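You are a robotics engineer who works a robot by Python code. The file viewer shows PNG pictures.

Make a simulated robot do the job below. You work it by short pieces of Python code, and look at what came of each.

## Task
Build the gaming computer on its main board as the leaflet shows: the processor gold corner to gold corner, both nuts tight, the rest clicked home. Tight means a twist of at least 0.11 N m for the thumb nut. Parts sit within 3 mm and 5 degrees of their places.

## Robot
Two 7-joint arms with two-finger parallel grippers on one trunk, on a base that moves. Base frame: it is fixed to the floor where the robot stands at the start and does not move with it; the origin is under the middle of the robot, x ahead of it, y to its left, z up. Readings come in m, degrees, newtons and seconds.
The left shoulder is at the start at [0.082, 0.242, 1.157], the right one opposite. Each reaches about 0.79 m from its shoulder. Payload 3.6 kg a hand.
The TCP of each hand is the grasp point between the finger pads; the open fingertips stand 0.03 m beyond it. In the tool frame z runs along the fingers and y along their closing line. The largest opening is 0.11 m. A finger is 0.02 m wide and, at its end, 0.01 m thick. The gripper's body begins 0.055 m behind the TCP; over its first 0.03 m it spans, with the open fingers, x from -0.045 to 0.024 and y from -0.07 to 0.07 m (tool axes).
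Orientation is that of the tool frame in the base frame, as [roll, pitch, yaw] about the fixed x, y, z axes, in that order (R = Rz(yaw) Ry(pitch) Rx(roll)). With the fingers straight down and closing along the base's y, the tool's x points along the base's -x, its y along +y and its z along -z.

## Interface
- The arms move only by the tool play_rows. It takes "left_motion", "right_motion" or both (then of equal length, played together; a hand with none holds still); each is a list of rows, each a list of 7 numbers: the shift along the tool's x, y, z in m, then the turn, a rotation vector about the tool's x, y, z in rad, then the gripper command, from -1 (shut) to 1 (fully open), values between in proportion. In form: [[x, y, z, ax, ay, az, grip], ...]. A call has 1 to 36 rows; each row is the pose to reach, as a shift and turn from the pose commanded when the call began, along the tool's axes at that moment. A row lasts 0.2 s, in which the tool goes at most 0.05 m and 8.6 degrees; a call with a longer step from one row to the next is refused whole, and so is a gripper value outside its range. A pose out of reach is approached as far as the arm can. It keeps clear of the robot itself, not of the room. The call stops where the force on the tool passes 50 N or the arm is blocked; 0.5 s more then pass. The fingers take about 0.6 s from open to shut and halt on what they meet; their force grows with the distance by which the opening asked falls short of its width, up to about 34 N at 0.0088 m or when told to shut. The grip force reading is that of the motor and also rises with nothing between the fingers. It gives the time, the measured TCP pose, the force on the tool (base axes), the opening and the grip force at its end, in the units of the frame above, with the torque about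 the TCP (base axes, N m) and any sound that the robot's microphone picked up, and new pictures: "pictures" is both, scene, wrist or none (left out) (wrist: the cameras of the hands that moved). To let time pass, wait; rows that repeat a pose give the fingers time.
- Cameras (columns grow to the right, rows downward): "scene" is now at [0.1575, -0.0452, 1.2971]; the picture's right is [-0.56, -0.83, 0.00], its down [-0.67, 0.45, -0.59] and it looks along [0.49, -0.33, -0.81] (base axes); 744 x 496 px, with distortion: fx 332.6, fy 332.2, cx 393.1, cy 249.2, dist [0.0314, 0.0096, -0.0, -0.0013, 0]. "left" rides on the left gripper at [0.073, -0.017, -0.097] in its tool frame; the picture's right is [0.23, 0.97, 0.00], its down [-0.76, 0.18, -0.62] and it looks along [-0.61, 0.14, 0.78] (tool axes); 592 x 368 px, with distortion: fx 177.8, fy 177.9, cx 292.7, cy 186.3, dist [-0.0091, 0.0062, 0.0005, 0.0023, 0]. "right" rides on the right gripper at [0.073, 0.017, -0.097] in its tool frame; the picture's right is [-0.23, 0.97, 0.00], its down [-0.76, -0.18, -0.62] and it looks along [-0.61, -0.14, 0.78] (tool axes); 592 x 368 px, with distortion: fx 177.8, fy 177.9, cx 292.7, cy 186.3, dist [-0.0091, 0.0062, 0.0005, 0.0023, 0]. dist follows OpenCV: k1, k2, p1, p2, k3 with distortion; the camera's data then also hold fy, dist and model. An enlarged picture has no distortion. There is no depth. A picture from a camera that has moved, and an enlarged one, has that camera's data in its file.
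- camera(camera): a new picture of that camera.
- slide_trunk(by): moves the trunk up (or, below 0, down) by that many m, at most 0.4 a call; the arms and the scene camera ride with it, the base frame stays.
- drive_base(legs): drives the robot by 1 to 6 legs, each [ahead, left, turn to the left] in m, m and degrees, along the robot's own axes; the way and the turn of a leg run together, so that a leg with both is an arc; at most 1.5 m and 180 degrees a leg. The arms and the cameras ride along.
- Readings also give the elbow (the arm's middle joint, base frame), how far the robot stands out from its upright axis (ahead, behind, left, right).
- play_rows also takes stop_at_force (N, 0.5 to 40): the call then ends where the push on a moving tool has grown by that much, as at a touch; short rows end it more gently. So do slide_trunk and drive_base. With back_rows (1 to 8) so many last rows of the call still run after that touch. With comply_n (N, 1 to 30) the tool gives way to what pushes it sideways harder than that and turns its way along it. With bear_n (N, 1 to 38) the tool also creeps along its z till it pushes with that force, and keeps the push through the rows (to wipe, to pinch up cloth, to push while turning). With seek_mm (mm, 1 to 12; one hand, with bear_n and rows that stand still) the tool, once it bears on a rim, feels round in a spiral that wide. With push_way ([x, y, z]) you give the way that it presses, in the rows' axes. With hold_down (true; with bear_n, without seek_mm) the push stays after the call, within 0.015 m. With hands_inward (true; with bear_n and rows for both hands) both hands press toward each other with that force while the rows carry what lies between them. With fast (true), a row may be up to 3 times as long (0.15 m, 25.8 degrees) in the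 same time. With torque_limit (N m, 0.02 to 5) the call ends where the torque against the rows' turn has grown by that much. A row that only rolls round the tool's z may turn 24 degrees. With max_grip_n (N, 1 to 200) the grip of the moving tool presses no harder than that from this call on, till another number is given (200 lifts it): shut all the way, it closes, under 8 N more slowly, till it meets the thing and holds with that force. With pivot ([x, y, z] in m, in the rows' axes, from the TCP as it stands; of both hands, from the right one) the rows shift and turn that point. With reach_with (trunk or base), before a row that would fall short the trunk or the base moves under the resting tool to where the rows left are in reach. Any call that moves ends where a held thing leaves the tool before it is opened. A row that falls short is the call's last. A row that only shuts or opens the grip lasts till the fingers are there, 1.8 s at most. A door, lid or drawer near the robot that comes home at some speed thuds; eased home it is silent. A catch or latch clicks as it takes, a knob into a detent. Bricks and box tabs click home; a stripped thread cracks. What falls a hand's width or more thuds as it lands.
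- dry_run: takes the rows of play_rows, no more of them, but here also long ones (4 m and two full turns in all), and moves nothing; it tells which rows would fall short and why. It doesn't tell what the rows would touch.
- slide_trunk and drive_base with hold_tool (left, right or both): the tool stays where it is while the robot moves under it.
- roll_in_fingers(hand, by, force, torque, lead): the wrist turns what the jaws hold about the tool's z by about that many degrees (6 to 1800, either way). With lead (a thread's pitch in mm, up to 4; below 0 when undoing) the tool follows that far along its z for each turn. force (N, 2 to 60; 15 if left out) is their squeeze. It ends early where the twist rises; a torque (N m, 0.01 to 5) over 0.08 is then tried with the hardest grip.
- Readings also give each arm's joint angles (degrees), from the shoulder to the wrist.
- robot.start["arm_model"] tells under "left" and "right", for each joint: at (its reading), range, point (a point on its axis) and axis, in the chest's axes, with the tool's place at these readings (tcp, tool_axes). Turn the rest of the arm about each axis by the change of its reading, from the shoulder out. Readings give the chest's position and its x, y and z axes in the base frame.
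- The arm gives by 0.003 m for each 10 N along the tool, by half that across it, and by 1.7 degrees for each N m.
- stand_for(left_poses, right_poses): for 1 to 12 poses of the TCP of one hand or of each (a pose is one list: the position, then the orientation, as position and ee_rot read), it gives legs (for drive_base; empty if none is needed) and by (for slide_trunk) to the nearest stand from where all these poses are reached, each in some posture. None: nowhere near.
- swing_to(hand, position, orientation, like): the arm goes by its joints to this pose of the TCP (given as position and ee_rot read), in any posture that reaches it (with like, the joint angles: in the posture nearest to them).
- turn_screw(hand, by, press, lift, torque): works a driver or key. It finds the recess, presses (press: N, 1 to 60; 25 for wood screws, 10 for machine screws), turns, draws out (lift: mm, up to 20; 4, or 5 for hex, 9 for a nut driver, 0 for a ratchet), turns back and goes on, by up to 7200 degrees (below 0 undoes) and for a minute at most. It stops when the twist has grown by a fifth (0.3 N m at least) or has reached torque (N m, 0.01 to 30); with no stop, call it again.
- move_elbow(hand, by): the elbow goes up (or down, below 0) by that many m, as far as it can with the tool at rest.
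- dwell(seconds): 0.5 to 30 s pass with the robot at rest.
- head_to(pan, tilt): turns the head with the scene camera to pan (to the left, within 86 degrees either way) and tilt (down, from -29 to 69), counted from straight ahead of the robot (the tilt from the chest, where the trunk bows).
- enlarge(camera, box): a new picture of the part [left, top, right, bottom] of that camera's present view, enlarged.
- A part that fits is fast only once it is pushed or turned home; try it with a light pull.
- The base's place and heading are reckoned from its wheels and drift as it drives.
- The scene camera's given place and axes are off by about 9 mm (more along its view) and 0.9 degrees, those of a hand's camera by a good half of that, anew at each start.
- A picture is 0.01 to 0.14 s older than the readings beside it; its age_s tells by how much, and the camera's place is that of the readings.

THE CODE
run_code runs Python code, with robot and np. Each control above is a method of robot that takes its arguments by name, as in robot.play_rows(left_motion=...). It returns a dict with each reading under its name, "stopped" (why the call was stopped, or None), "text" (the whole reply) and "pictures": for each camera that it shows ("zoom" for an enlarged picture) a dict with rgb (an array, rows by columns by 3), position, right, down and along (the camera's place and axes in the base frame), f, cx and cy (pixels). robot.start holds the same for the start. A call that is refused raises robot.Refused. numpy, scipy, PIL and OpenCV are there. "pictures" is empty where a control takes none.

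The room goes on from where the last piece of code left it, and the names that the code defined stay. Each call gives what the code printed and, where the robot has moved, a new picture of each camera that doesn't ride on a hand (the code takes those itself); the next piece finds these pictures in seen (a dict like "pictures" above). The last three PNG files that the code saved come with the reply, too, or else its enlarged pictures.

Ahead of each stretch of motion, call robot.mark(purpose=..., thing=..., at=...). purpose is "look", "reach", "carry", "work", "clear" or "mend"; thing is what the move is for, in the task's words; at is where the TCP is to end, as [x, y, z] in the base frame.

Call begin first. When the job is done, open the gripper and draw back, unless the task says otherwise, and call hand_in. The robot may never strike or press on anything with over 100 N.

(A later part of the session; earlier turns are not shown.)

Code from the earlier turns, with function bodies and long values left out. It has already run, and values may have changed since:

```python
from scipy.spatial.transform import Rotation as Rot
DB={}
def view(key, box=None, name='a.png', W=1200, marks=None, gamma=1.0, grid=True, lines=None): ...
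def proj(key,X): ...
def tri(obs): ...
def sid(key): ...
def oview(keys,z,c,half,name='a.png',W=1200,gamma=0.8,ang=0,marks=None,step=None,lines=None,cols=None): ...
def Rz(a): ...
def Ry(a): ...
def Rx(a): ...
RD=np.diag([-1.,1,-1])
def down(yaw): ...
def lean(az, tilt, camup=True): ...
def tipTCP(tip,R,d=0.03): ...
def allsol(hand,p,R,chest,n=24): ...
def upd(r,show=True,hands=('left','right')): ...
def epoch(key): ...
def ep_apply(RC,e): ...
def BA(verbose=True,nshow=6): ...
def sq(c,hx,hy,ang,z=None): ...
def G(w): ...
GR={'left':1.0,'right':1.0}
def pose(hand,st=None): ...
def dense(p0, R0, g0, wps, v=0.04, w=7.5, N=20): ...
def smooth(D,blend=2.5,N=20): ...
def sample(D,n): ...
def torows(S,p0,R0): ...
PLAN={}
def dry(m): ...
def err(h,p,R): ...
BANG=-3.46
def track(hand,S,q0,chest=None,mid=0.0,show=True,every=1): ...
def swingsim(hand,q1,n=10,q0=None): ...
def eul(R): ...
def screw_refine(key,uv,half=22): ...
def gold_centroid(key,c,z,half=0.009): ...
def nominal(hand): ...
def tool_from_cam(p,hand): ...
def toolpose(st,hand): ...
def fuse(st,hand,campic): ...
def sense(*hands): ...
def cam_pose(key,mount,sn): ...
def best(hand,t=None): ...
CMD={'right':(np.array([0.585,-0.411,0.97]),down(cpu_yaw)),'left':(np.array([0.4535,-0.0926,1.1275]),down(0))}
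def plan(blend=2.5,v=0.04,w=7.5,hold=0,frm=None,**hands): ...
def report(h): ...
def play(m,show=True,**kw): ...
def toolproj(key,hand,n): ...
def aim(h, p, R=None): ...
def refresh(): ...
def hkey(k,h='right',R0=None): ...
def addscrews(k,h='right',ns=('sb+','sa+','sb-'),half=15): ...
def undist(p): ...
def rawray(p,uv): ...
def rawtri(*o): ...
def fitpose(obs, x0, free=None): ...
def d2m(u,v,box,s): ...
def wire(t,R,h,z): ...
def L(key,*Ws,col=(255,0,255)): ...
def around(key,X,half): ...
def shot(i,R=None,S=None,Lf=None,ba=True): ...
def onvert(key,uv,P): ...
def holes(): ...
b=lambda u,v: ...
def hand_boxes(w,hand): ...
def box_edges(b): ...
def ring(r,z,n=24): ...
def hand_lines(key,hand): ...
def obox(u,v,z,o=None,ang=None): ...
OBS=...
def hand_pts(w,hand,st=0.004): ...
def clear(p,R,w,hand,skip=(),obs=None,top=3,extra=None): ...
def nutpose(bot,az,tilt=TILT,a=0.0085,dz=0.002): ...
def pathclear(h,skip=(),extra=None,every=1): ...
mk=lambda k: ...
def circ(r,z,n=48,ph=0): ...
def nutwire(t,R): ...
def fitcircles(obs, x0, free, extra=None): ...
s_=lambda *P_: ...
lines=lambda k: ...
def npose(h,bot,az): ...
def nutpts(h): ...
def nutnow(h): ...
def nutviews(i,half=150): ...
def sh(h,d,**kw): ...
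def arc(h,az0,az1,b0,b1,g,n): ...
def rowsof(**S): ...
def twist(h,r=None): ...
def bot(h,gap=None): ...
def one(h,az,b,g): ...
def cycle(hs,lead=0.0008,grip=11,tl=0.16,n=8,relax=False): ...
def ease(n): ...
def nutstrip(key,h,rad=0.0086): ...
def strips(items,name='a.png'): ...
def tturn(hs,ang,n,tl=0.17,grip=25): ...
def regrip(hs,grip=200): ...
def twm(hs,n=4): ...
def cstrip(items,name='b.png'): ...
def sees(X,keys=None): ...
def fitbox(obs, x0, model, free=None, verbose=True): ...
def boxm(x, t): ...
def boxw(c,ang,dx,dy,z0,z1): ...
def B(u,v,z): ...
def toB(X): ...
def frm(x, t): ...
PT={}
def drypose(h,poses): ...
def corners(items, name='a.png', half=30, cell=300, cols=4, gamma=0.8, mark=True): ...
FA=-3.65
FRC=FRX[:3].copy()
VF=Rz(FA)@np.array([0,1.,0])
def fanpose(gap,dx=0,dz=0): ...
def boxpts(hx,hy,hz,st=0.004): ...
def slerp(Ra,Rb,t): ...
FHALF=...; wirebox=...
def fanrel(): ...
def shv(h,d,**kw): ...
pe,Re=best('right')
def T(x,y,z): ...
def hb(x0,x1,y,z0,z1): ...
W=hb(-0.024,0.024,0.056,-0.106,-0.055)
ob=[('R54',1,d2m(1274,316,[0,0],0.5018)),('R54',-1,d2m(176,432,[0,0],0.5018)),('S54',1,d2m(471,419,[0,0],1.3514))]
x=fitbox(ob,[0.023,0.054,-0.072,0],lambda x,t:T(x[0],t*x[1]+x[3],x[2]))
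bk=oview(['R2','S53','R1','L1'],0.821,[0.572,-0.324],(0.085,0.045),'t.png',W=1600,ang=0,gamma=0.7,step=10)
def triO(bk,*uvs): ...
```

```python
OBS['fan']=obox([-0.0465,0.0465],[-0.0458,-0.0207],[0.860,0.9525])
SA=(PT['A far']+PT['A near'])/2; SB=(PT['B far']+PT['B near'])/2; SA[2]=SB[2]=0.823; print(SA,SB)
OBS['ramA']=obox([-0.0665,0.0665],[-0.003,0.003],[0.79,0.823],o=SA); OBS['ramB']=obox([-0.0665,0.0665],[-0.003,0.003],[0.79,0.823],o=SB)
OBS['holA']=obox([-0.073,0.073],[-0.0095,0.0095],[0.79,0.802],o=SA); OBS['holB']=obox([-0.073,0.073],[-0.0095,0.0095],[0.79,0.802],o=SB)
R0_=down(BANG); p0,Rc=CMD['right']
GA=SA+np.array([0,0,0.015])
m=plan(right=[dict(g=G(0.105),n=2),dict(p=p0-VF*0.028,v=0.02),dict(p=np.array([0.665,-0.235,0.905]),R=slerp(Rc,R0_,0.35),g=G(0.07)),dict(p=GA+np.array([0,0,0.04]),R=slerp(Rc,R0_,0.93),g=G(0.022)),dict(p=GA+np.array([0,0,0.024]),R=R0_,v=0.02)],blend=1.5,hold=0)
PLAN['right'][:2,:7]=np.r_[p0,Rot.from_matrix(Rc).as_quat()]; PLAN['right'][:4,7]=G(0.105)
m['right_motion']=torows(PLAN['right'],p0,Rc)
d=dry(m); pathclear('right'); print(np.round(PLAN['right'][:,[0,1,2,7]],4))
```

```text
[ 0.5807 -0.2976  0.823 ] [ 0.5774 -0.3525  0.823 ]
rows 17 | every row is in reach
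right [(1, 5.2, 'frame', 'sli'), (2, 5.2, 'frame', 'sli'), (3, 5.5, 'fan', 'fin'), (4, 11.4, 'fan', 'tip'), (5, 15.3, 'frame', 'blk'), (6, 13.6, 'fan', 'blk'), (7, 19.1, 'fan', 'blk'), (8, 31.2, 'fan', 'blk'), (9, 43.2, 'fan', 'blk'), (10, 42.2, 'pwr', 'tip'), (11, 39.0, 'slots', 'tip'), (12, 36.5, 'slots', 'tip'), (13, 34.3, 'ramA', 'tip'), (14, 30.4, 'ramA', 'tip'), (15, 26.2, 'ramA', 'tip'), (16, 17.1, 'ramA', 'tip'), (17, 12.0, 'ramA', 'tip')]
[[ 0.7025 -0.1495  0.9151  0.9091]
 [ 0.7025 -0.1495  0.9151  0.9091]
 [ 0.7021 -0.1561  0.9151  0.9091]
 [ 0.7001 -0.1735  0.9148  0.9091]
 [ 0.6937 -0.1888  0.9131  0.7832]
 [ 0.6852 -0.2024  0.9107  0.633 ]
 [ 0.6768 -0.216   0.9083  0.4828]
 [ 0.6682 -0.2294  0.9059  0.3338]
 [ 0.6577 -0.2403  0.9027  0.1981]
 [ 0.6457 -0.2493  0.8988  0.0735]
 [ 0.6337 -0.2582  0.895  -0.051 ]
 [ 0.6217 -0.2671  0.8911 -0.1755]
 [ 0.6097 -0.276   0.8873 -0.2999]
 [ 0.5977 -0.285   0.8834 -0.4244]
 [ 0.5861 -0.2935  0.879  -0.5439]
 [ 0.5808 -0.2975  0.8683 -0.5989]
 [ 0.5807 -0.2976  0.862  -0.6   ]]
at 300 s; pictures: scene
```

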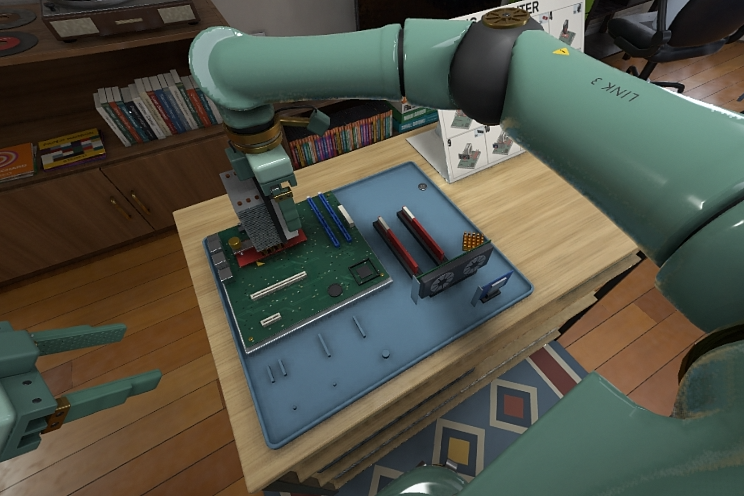

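```python
robot.mark(purpose='reach',thing='first memory stick',at=[float(x) for x in GA])
r=play(m)
shot(55,R=[100,0,500,260],S=[215,150,470,310],Lf=[200,100,420,230])
def stickw(c,ang,top): return boxw(c,ang,0.1326,0.006,top-0.026,top)
view('R55',None,'a.png',gamma=0.75,W=1300,lines=L('R55',*stickw(SA,BANG,0.823),*stickw(SB,BANG,0.823)))
Wfan=wirebox(FRC+VF*(0.0064-0.0124),Rz(90+FA),FHALF)
view('S55',around('S55',FRC,330),'b.png',gamma=0.75,W=900,lines=L('S55',*Wfan))
```

```text
t 304.2 stopped: None
  right [0.5789, -0.2978, 0.868] [-179.5, 0.0, 176.1] F [-0.2, -0.3, -0.8] T [0.0, -0.02, -0.01] w 0.0221 0.1 q [100.8, 51.1, -110.7, 107.1, 108.7, -84.5, 85.2]
  >> right joints allow a turn about the tool's z of: [90.0, -260.0]
  right est [ 0.5801 -0.2976  0.8681] cmd [ 0.5807 -0.2976  0.862 ] est-cmd mm [-0.6  -0.02  6.05] deg [-0.51 -0.03 -0.37]
R55 found 38 matched 37 shift mm [-0.21  0.09]
S55 found 74 matched 74 shift mm [0.33 0.04]
L55 found 40 matched 39 shift mm [-0.39  1.66]
a.png box [0, 0, 2404, 1570] scale 0.5408
b.png box [2, -13, 662, 646] scale 1.3636
at 304 s; pictures: scene, a.png, b.png
```

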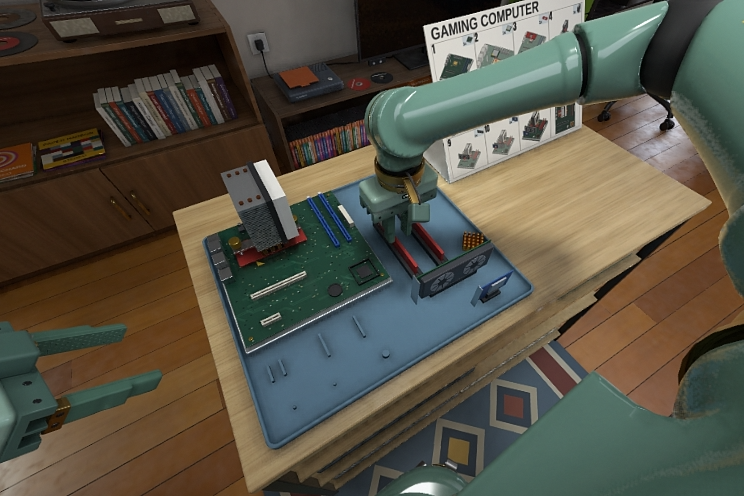

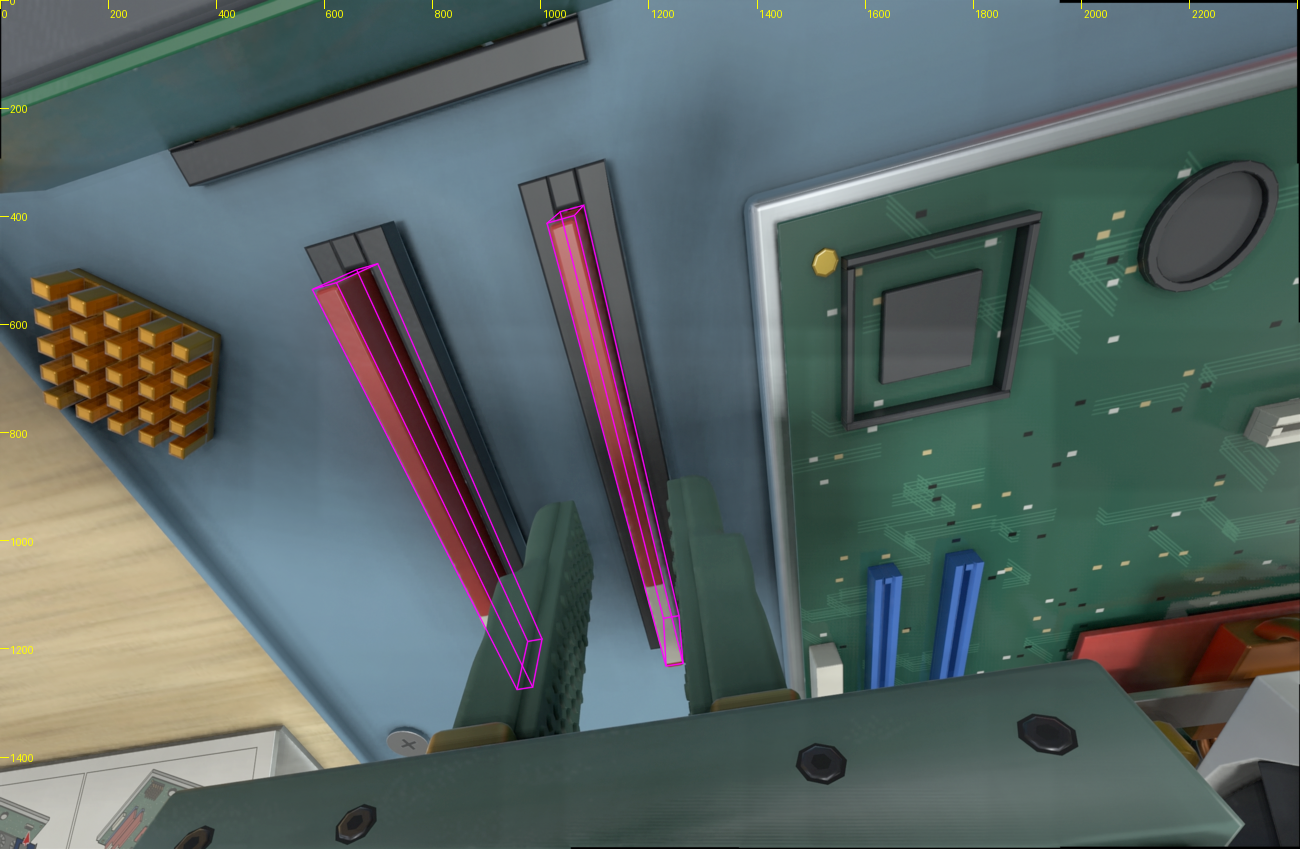

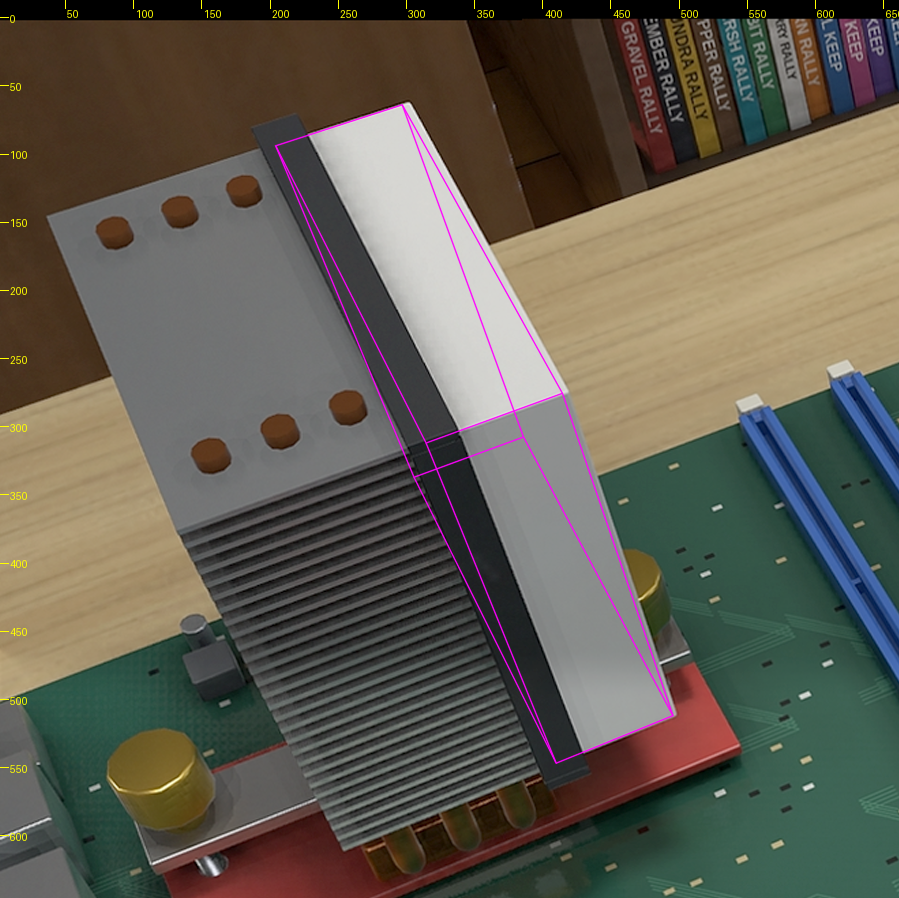

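```python
pe,Re=best('right'); CMD['right']=(pe.copy(),Re.copy())
OBS['fan']=obox([-0.0465,0.0465],[-0.0464,-0.0207],[0.860,0.9525])
m=plan(right=[dict(p=GA,R=R0_,g=G(0.016),v=0.013)],blend=1,hold=1)
r=play(m)
shot(56,R=[100,0,500,260])
print(np.round(Rz(-BANG)@(best('right')[0]-GA)*1e3,2),np.round(np.degrees(Rot.from_matrix(best('right')[1]@R0_.T).as_rotvec()),2))
view('R56',[700,200,1700,1400],'a.png',gamma=0.75,W=1300,lines=L('R56',*stickw(SA,BANG,0.823)))
```

```text
t 305.9 stopped: None
  right [0.5825, -0.2967, 0.8364] [-179.9, 0.0, 176.8] F [0.3, 0.0, -0.4] T [-0.02, -0.02, 0.0] w 0.0161 0.0 q [96.1, 49.8, -110.6, 104.1, 104.4, -80.5, 82.7]
  >> right joints allow a turn about the tool's z of: [90.0, -260.0]
  right est [ 0.5816 -0.2972  0.8356] cmd [ 0.5807 -0.2976  0.838 ] est-cmd mm [ 0.92  0.33 -2.41] deg [-0.14 -0.03  0.17]
R56 found 27 matched 26 shift mm [ 0.6  -0.08]
[ 1.34  0.23 -2.26] [-0.13 -0.01  0.16]
a.png box [700, 200, 1700, 1400] scale 0.8333
at 306 s; pictures: scene, a.png
```

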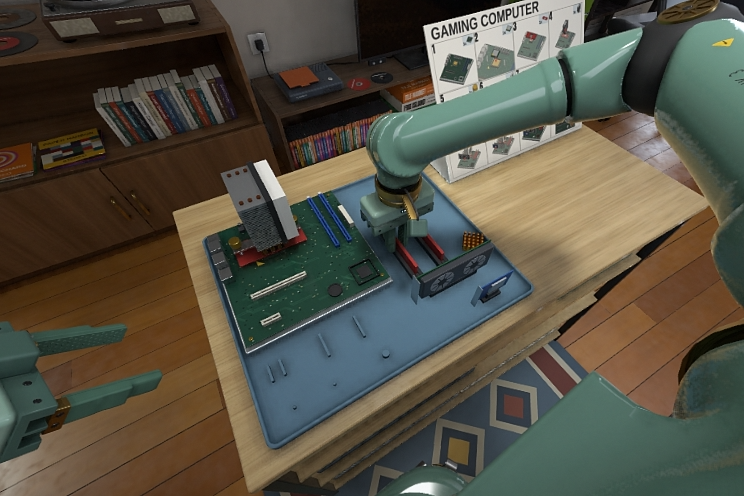

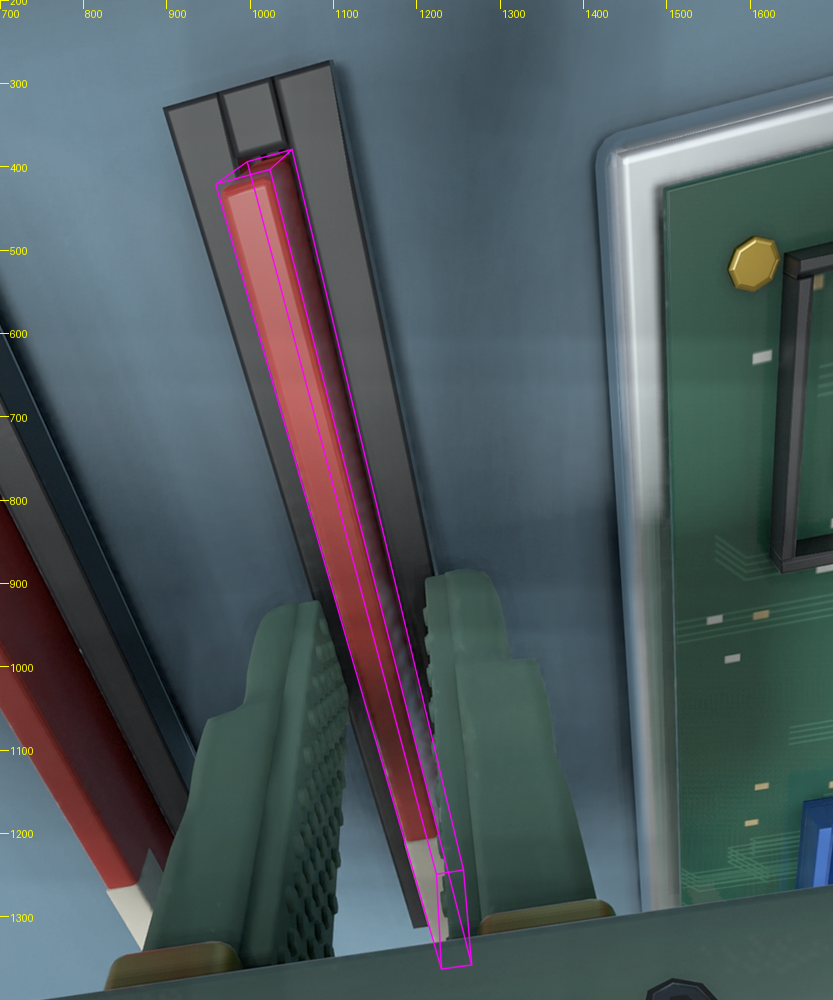

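```python
UB=Rz(BANG)@np.array([1.,0,0]); VB=Rz(BANG)@np.array([0,1.,0]); ZZ=np.array([0,0,1.])
SLOT={'A':B(0.00185,-0.1016,0.8195),'B':B(0.00185,-0.1256,0.8195)}
pe,Re=best('right'); PH=Re.T@(SA+UB*0.0004-pe); PH[1]=0; PHR=RD.T.copy()   # part frame in the tool frame
HS=0.033
def partnow():
    pe,Re=best('right'); return pe+Re@PH,Re@PHR
def partpose(X,Rw,l):
    # tool pose that puts the part's local point l at X with part orientation Rw
    R=Rw@PHR.T; return dict(p=np.asarray(X)-R@(PH+PHR@np.asarray(l)),R=R)
RSA=Rz(BANG)@Rx(2.0); TB=np.array([0,0,-HS])
SP=(boxpts(0.0665,0.003,HS/2,0.003)+np.array([0,0,-HS/2]))@PHR.T+PH
p0=CMD['right'][0]; GR['right']=-1
t1=partpose(SLOT['A']-VB*0.04-UB*0.03+ZZ*0.018,RSA,TB); t2=partpose(SLOT['A']-VB*0.012+ZZ*0.012,RSA,TB); t3=partpose(SLOT['A']-VB*0.002+ZZ*0.006,RSA,TB)
m=plan(right=[dict(p=p0+ZZ*0.022,v=0.012),dict(p=p0+np.array([0.02,0.008,0.047]),v=0.025),dict(**t1,v=0.035),dict(**t2,v=0.02),dict(**t3,v=0.007)],blend=1.5,hold=1)
m['right_motion']=[[0,0,0,0,0,0,-1.0]]*2+m['right_motion']
d=dry(m)
for s in PLAN['right']: print(np.round(s[:3],4),clear(s[:3],Rot.from_quat(s[3:7]).as_matrix(),0.006,'right',top=3,extra=SP,skip=('ramA',)))
```

```text
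rows 14 | every row is in reach
[ 0.5807 -0.2976  0.8419] [(-5.9, 'holA', 'held'), (7.6, 'floor', 'held'), (31.9, 'board', 'tip')]
[ 0.5807 -0.2975  0.8523] [(4.6, 'holA', 'held'), (18.1, 'floor', 'held'), (32.7, 'gpu', 'held')]
[ 0.5865 -0.2952  0.8665] [(18.8, 'holA', 'held'), (32.3, 'floor', 'held'), (38.2, 'board', 'tip')]
[ 0.603  -0.2876  0.8811] [(31.2, 'pwr', 'held'), (33.3, 'holA', 'held'), (38.8, 'board', 'held')]
[ 0.629  -0.2728  0.8843] [(17.5, 'pwr', 'held'), (30.1, 'board', 'held'), (36.4, 'slots', 'held')]
[ 0.6572 -0.2558  0.8834] [(10.6, 'pwr', 'held'), (19.0, 'slots', 'held'), (25.6, 'board', 'held')]
[ 0.6783 -0.2414  0.8815] [(9.2, 'pwr', 'held'), (9.9, 'slots', 'held'), (23.7, 'board', 'held')]
[ 0.693  -0.2292  0.8787] [(6.9, 'slots', 'held'), (17.3, 'pwr', 'held'), (20.9, 'board', 'held')]
[ 0.701  -0.22    0.8756] [(3.7, 'slots', 'held'), (11.8, 'fan', 'body'), (17.7, 'board', 'held')]
[ 0.7017 -0.2144  0.8724] [(0.6, 'slots', 'held'), (6.2, 'fan', 'body'), (14.6, 'board', 'held')]
[ 0.7019 -0.2125  0.8712] [(-0.6, 'slots', 'held'), (4.3, 'fan', 'body'), (13.4, 'board', 'held')]
[ 0.7019 -0.2125  0.8712] [(-0.6, 'slots', 'held'), (4.3, 'fan', 'body'), (13.4, 'board', 'held')]
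at 306 s; pictures: scene
```

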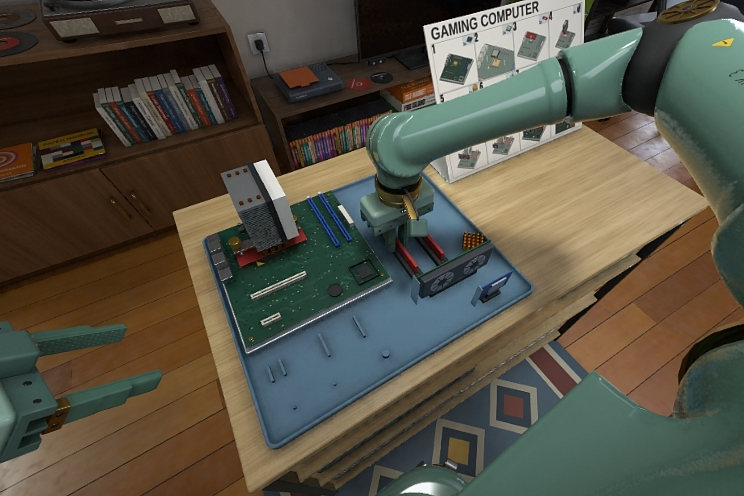

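```python
OBS['slots']=obox([-0.0665,0.070],[-0.130,-0.0975],[0.81,0.8196]); OBS['latch']=obox([0.070,0.0755],[-0.129,-0.0985],[0.81,0.823])
t1=partpose(SLOT['A']-VB*0.04-UB*0.03+ZZ*0.02,RSA,TB); t2=partpose(SLOT['A']-VB*0.012+ZZ*0.014,RSA,TB); t3=partpose(SLOT['A']-VB*0.002+ZZ*0.008,RSA,TB)
m=plan(right=[dict(p=p0+ZZ*0.024,v=0.012),dict(p=p0+np.array([0.02,0.008,0.049]),v=0.025),dict(**t1,v=0.035),dict(**t2,v=0.02),dict(**t3,v=0.007)],blend=1.5,hold=1)
m['right_motion']=[[0,0,0,0,0,0,-1.0]]*2+m['right_motion']
pathclear('right',extra=SP,skip=('ramA','holA','floor'))
robot.mark(purpose='carry',thing='first memory stick',at=[float(x) for x in partpose(SLOT['A']-ZZ*0.005,RSA,TB)['p']])
r=play(m)
shot(57,R=[100,0,500,260],S=[250,150,380,270],Lf=[200,100,420,230])
def stickwire():
    c,Rn=partnow(); return wirebox(c+Rn@np.array([0,0,-0.013]),Rn,np.array([0.0663,0.003,0.013]))+wirebox(c+Rn@np.array([0,0,-(0.026+HS)/2]),Rn,np.array([0.065,0.0007,(HS-0.026)/2]))
def slotw(n): return [sq(SLOT[n],0.06825,0.004,BANG),sq(SLOT[n],0.0655,0.001,BANG)]
def stickviews(i,n):
    W=stickwire(); c=partnow()[0]
    for k,nm,X,hf in(('R','a.png',c-UB*0.03,560),('S','b.png',c-UB*0.03-ZZ*0.015,170),('L','c.png',c-UB*0.04-ZZ*0.015,110)):
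        kk=k+str(i)
        if kk in DB: view(kk,around(kk,X,hf),nm,gamma=0.75,W=1000,lines=L(kk,*W)+L(kk,*slotw(n),col=(0,255,255)))
stickviews(57,'A')
```

```text
right [(1, 32.6, 'gpu', 'held'), (2, 32.6, 'gpu', 'held'), (3, 37.2, 'gpu', 'held'), (4, 32.7, 'pwr', 'held'), (5, 20.1, 'pwr', 'held'), (6, 12.8, 'pwr', 'held'), (7, 11.1, 'pwr', 'held'), (8, 15.4, 'slots', 'held'), (9, 9.1, 'latch', 'held'), (10, 5.9, 'latch', 'held'), (11, 4.3, 'fan', 'body'), (12, 4.3, 'fan', 'body')]
t 309.2 stopped: None
  right [0.7018, -0.2129, 0.8719] [178.3, 0.1, 176.7] F [0.2, -0.9, -2.3] T [0.03, 0.01, 0.02] w 0.0048 34.2 q [96.2, 25.6, -103.6, 69.6, 118.8, -87.2, 72.6]
  >> right joints allow a turn about the tool's z of: [120.0, -250.0]
  right est [ 0.7021 -0.2123  0.8718] cmd [ 0.7019 -0.2125  0.8732] est-cmd mm [ 0.21  0.13 -1.4 ] deg [-0.34 -0.11  0.15]
R57 found 23 matched 23 shift mm [ 0.97 -0.32]
S57 found 33 matched 33 shift mm [0.37 0.07]
L57 found 39 matched 38 shift mm [ 0.17 -0.23]
a.png box [539, 245, 1659, 1365] scale 0.8929
b.png box [295, 253, 635, 593] scale 2.9412
c.png box [434, 320, 654, 540] scale 4.5455
at 309 s; pictures: scene, a.png, b.png, c.png
```

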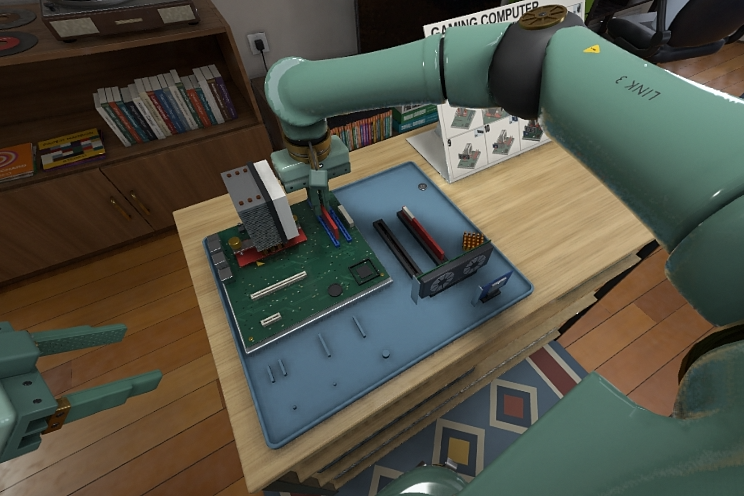

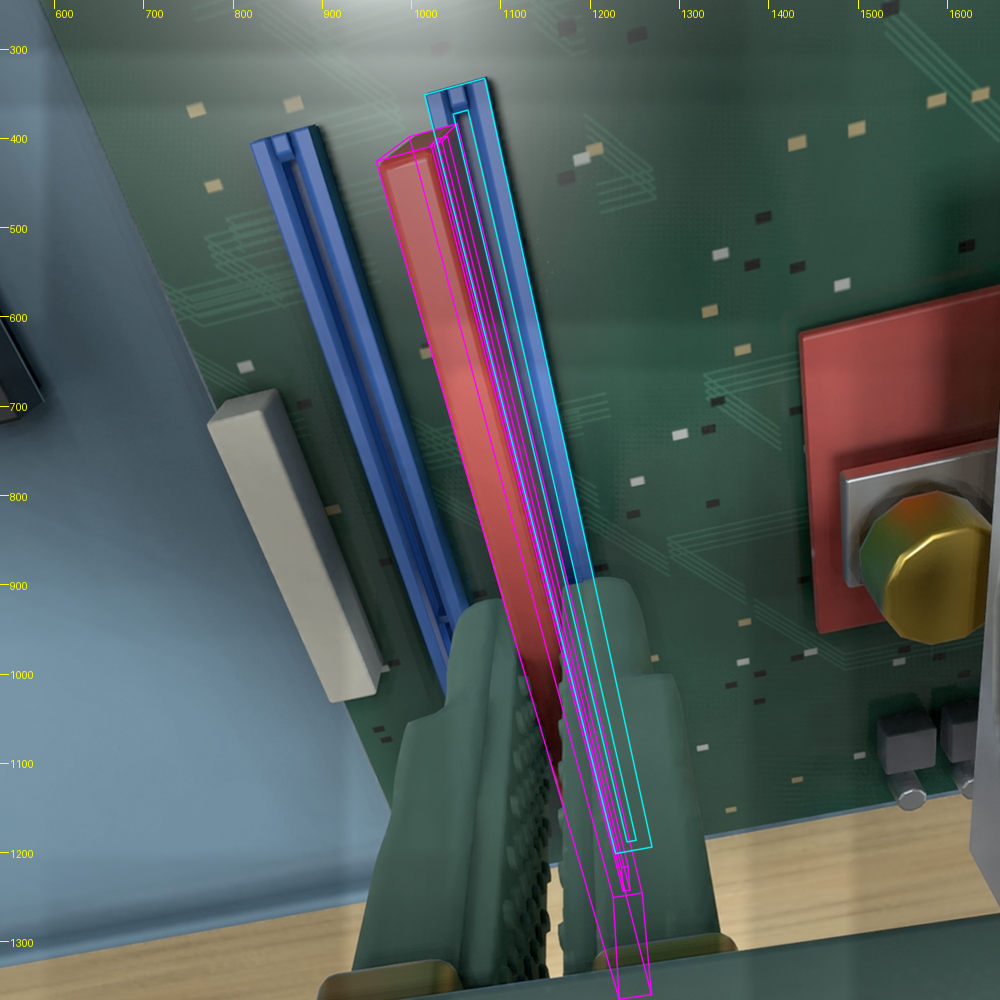

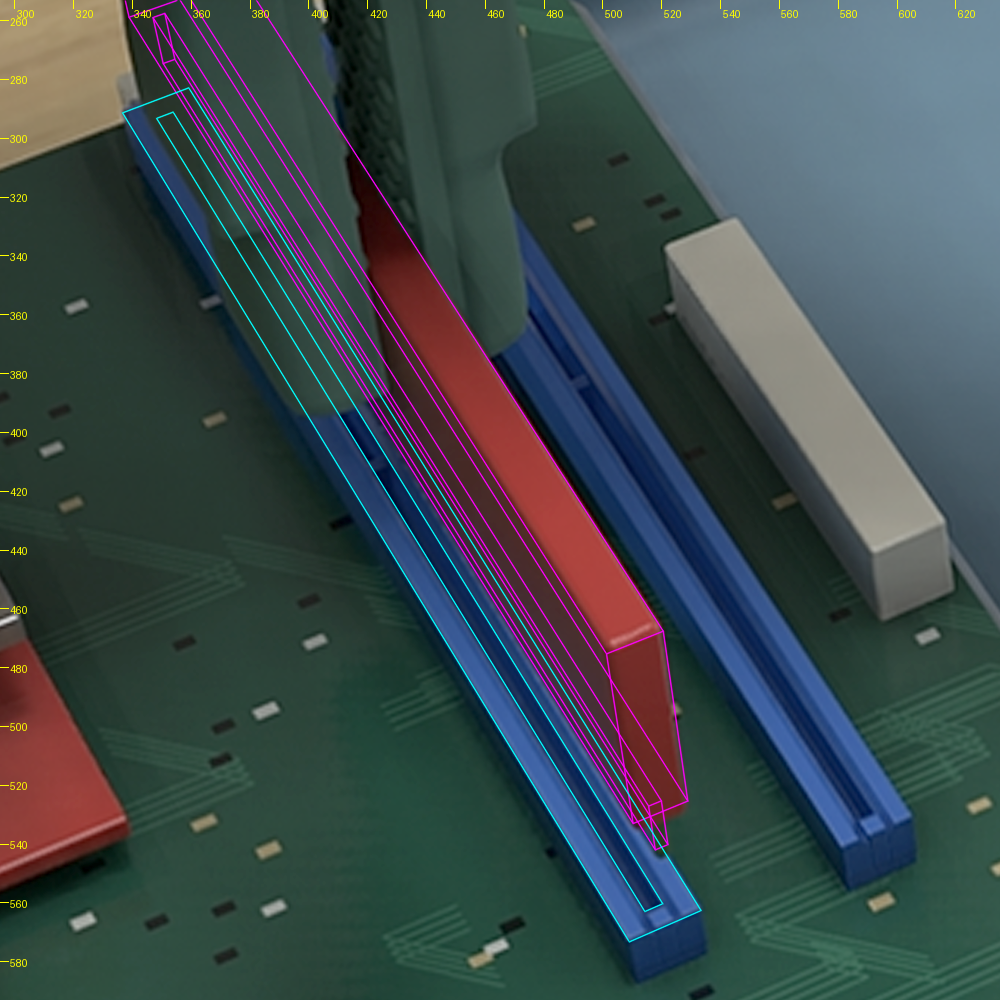

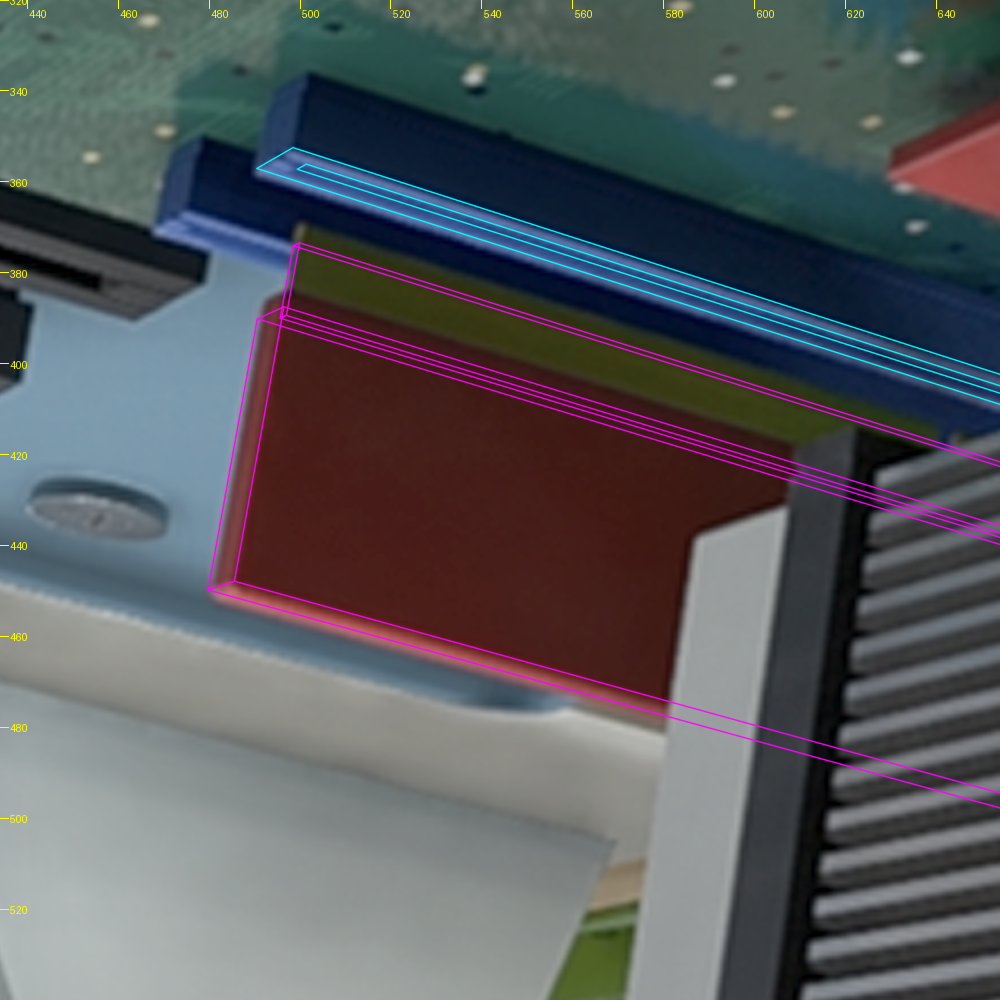

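```python
HS=0.0346; TB=np.array([0,0,-HS]); c,Rn=partnow()
tags=[('R57',(-0.0663,0.003,0)),('R57',(-0.0663,-0.003,0)),('S57',(-0.0663,0.003,0)),('S57',(-0.0663,-0.003,0)),('S57',(-0.065,0,-HS)),('L57',(-0.065,0.0007,-HS)),('L57',(-0.0663,-0.003,0)),('R57',(-0.0663,0.003,-0.0277)),('R57',(-0.012,-0.003,0)),('R57',(-0.025,0.003,-0.0277))]
items=[(k,c+Rn@np.array(t)) for k,t in tags]+[('L57',SLOT['A']-UB*0.06825+VB*0.004),('S57',SLOT['A']-UB*0.06825)]
cf=corners(items,half=16,gamma=0.6)
def partrel(X,l,ang=BANG):
    c,Rn=partnow(); print('part point rel. target mm',np.round(Rz(-ang)@(c+Rn@np.asarray(l)-X)*1e3,2),'rot',np.round(np.degrees(Rot.from_matrix(Rz(-ang)@Rn).as_rotvec()),2))
partrel(SLOT['A'],TB)
```

```text
part point rel. target mm [ 1.27 -2.31  4.96] rot [ 1.67 -0.14  0.17]
at 309 s; pictures: a.png
```

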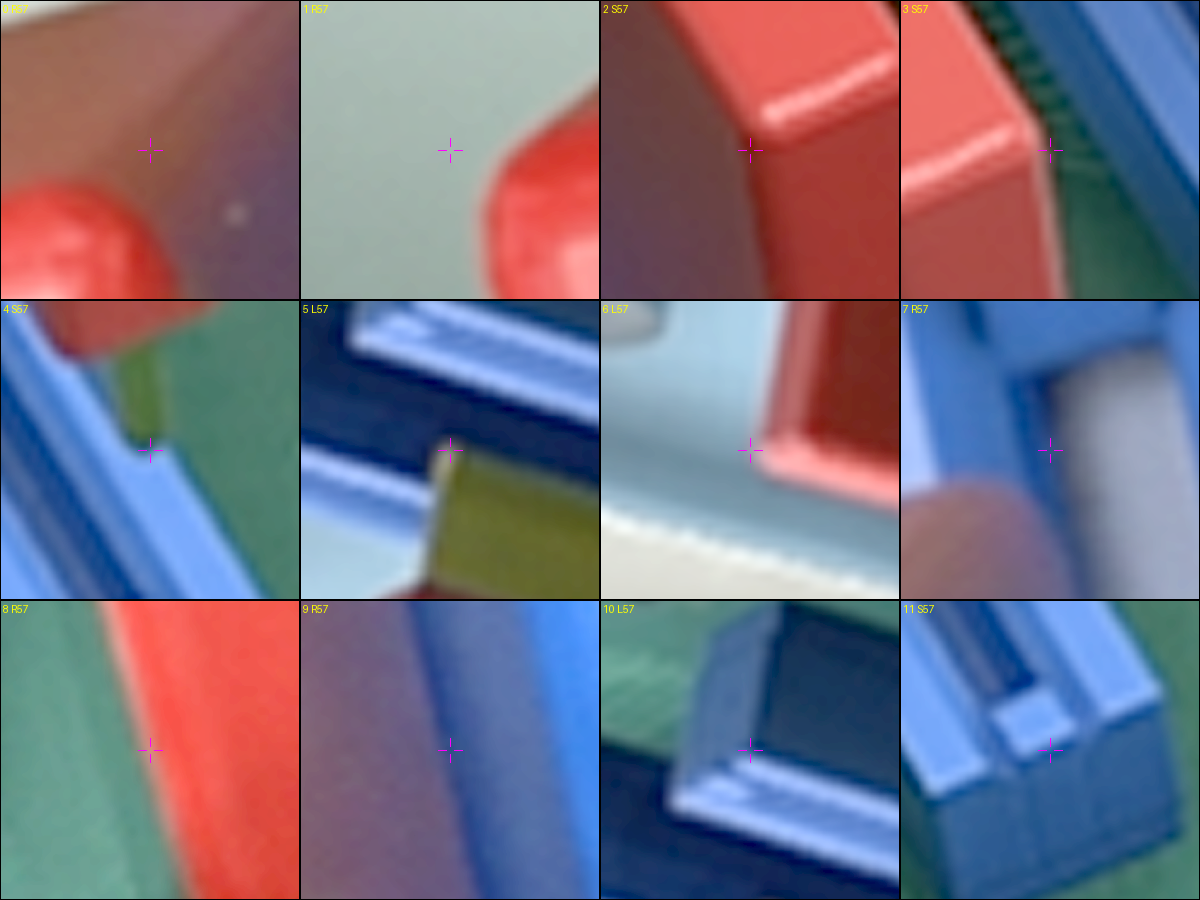

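```python
m=plan(right=[shv('right',-UB*0.0014+VB*0.0023-ZZ*0.0033,R=Rz(-0.12)@Ry(0.1)@CMD['right'][1],n=3)],blend=0.7,hold=1)
r=play(m,stop_at_force=5)
shot(58,R=[100,0,500,260],S=[250,150,380,270]); partrel(SLOT['A'],TB); stickviews(58,'A')
```

```text
t 310.4 stopped: None
  right [0.7025, -0.2106, 0.8682] [178.1, 0.2, 176.6] F [1.2, 0.0, 1.7] T [0.01, -0.07, -0.05] w 0.0048 33.7 q [95.8, 25.5, -103.6, 69.8, 118.2, -86.6, 72.8]
  >> right joints allow a turn about the tool's z of: [120.0, -250.0]
  right est [ 0.7019 -0.2104  0.8679] cmd [ 0.7006 -0.2101  0.8699] est-cmd mm [ 1.33 -0.32 -2.02] deg [-0.16 -0.33  0.13]
R58 found 27 matched 27 shift mm [-0.15  0.02]
S58 found 31 matched 31 shift mm [0.41 0.04]
part point rel. target mm [-0.01  0.    1.27] rot [ 1.83 -0.23  0.08]
a.png box [538, 246, 1658, 1366] scale 0.8929
b.png box [292, 267, 632, 607] scale 2.9412
at 310 s; pictures: scene, a.png, b.png
```

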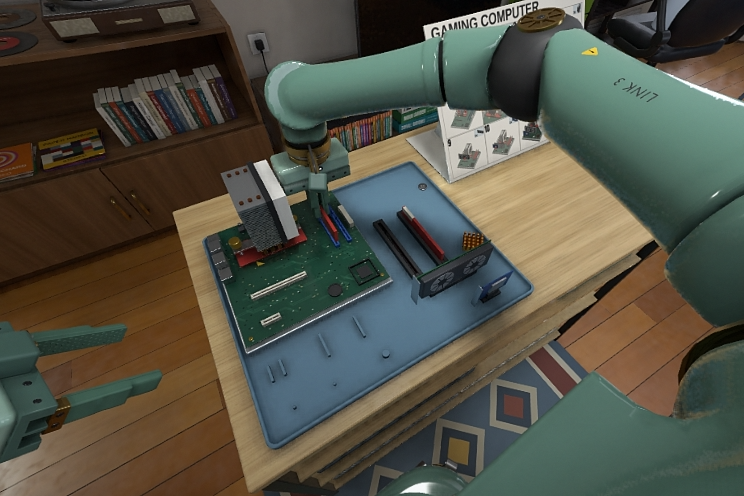

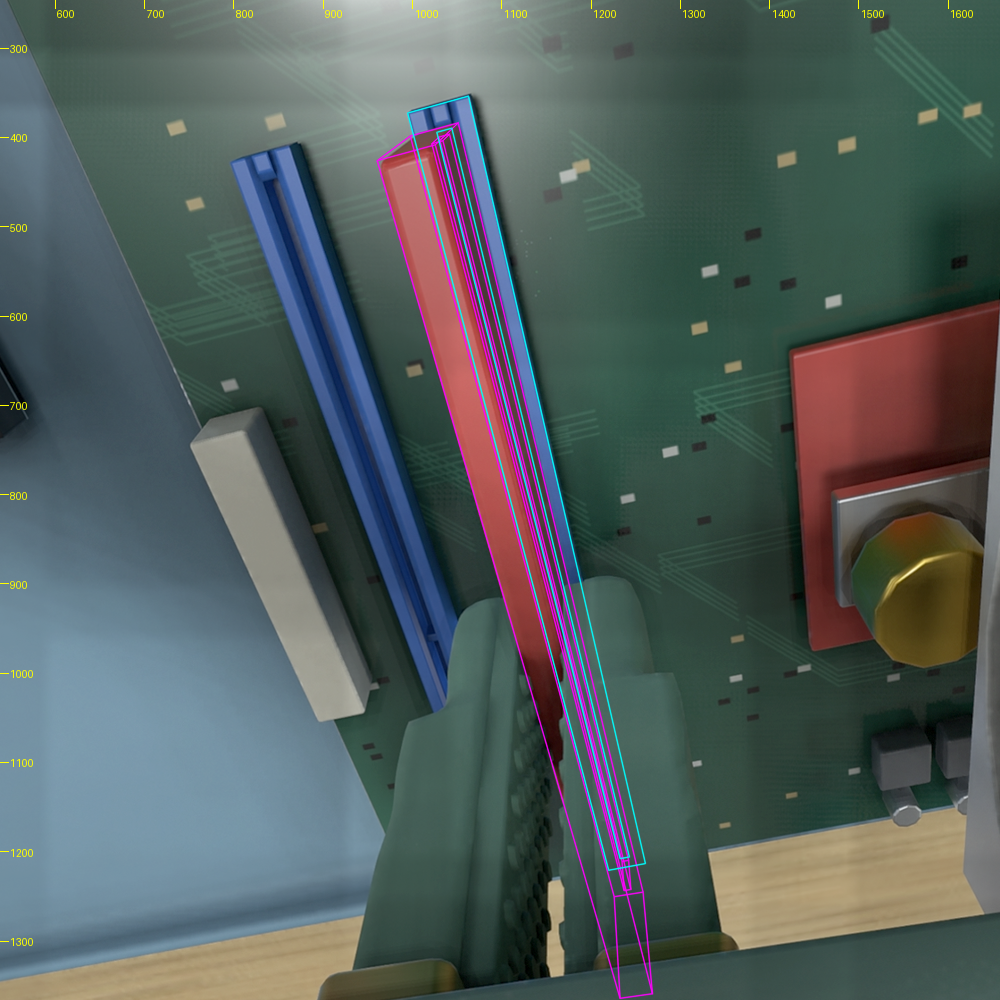

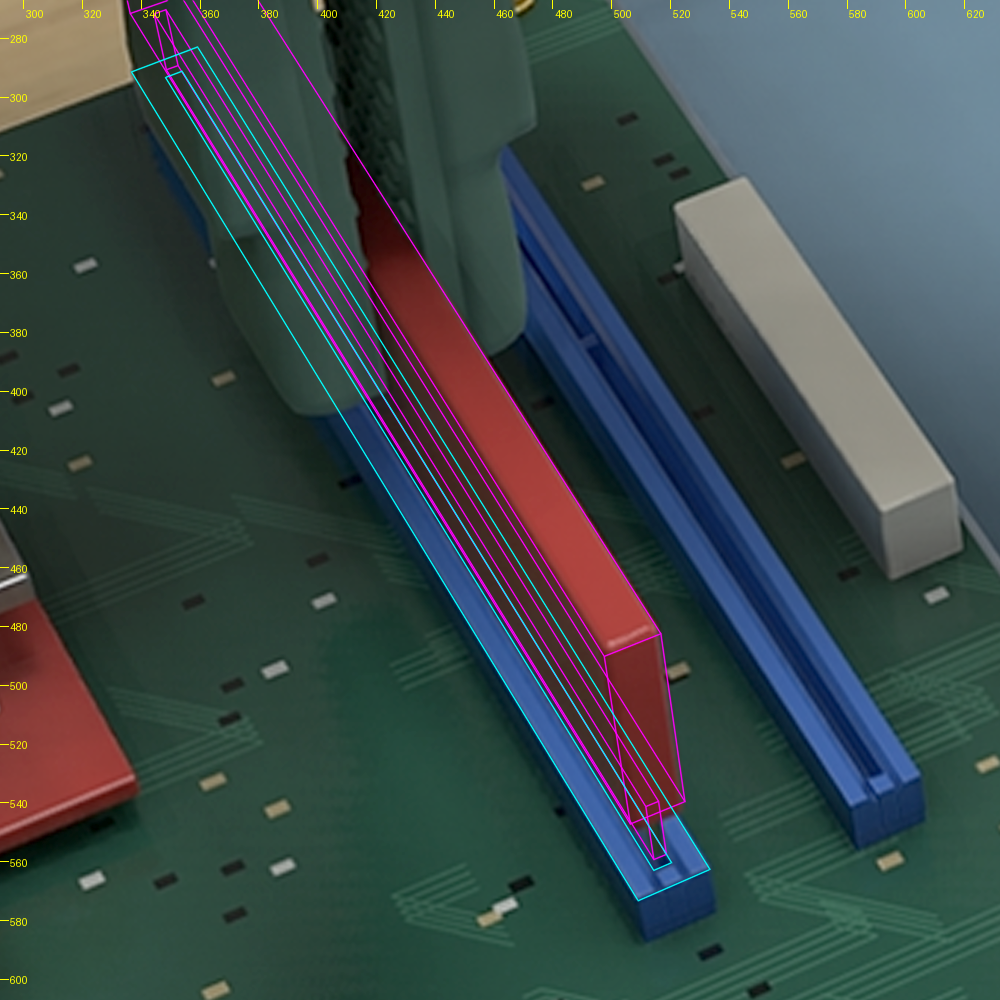

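```python
robot.mark(purpose='work',thing='first memory stick',at=[float(x) for x in CMD['right'][0]-ZZ*0.007])
m=plan(right=[shv('right',-ZZ*0.0105,n=6)],blend=0.5,hold=2)
r=play(m,stop_at_force=16); print(r.get('right_mean force'))
shot(59,R=[100,0,500,260],S=[250,150,380,270],Lf=[200,100,420,230]); partrel(SLOT['A'],TB); stickviews(59,'A')
```

```text
t 312.4 stopped: None
  right [0.7007, -0.2107, 0.8649] [178.2, 0.5, 176.5] F [3.0, -2.4, 15.5] T [-0.07, -0.09, -0.01] w 0.0048 34.1 q [95.3, 25.5, -103.6, 69.8, 117.4, -86.0, 72.8]
  >> right joints allow a turn about the tool's z of: [120.0, -250.0]
  right est [ 0.7002 -0.2103  0.8647] cmd [ 0.7006 -0.2101  0.8594] est-cmd mm [-0.38 -0.2   5.25] deg [-0.22 -0.59  0.03]
[2.81, -1.76, 15.49]
R59 found 28 matched 27 shift mm [0.95 0.11]
S59 found 31 matched 31 shift mm [0.41 0.02]
L59 found 39 matched 38 shift mm [-0.23  0.96]
part point rel. target mm [-0.5   0.11 -1.9 ] rot [ 1.84 -0.54 -0.02]
a.png box [538, 246, 1658, 1366] scale 0.8929
b.png box [293, 275, 633, 615] scale 2.9412
c.png box [436, 302, 656, 522] scale 4.5455
at 312 s; pictures: scene, a.png, b.png, c.png
```

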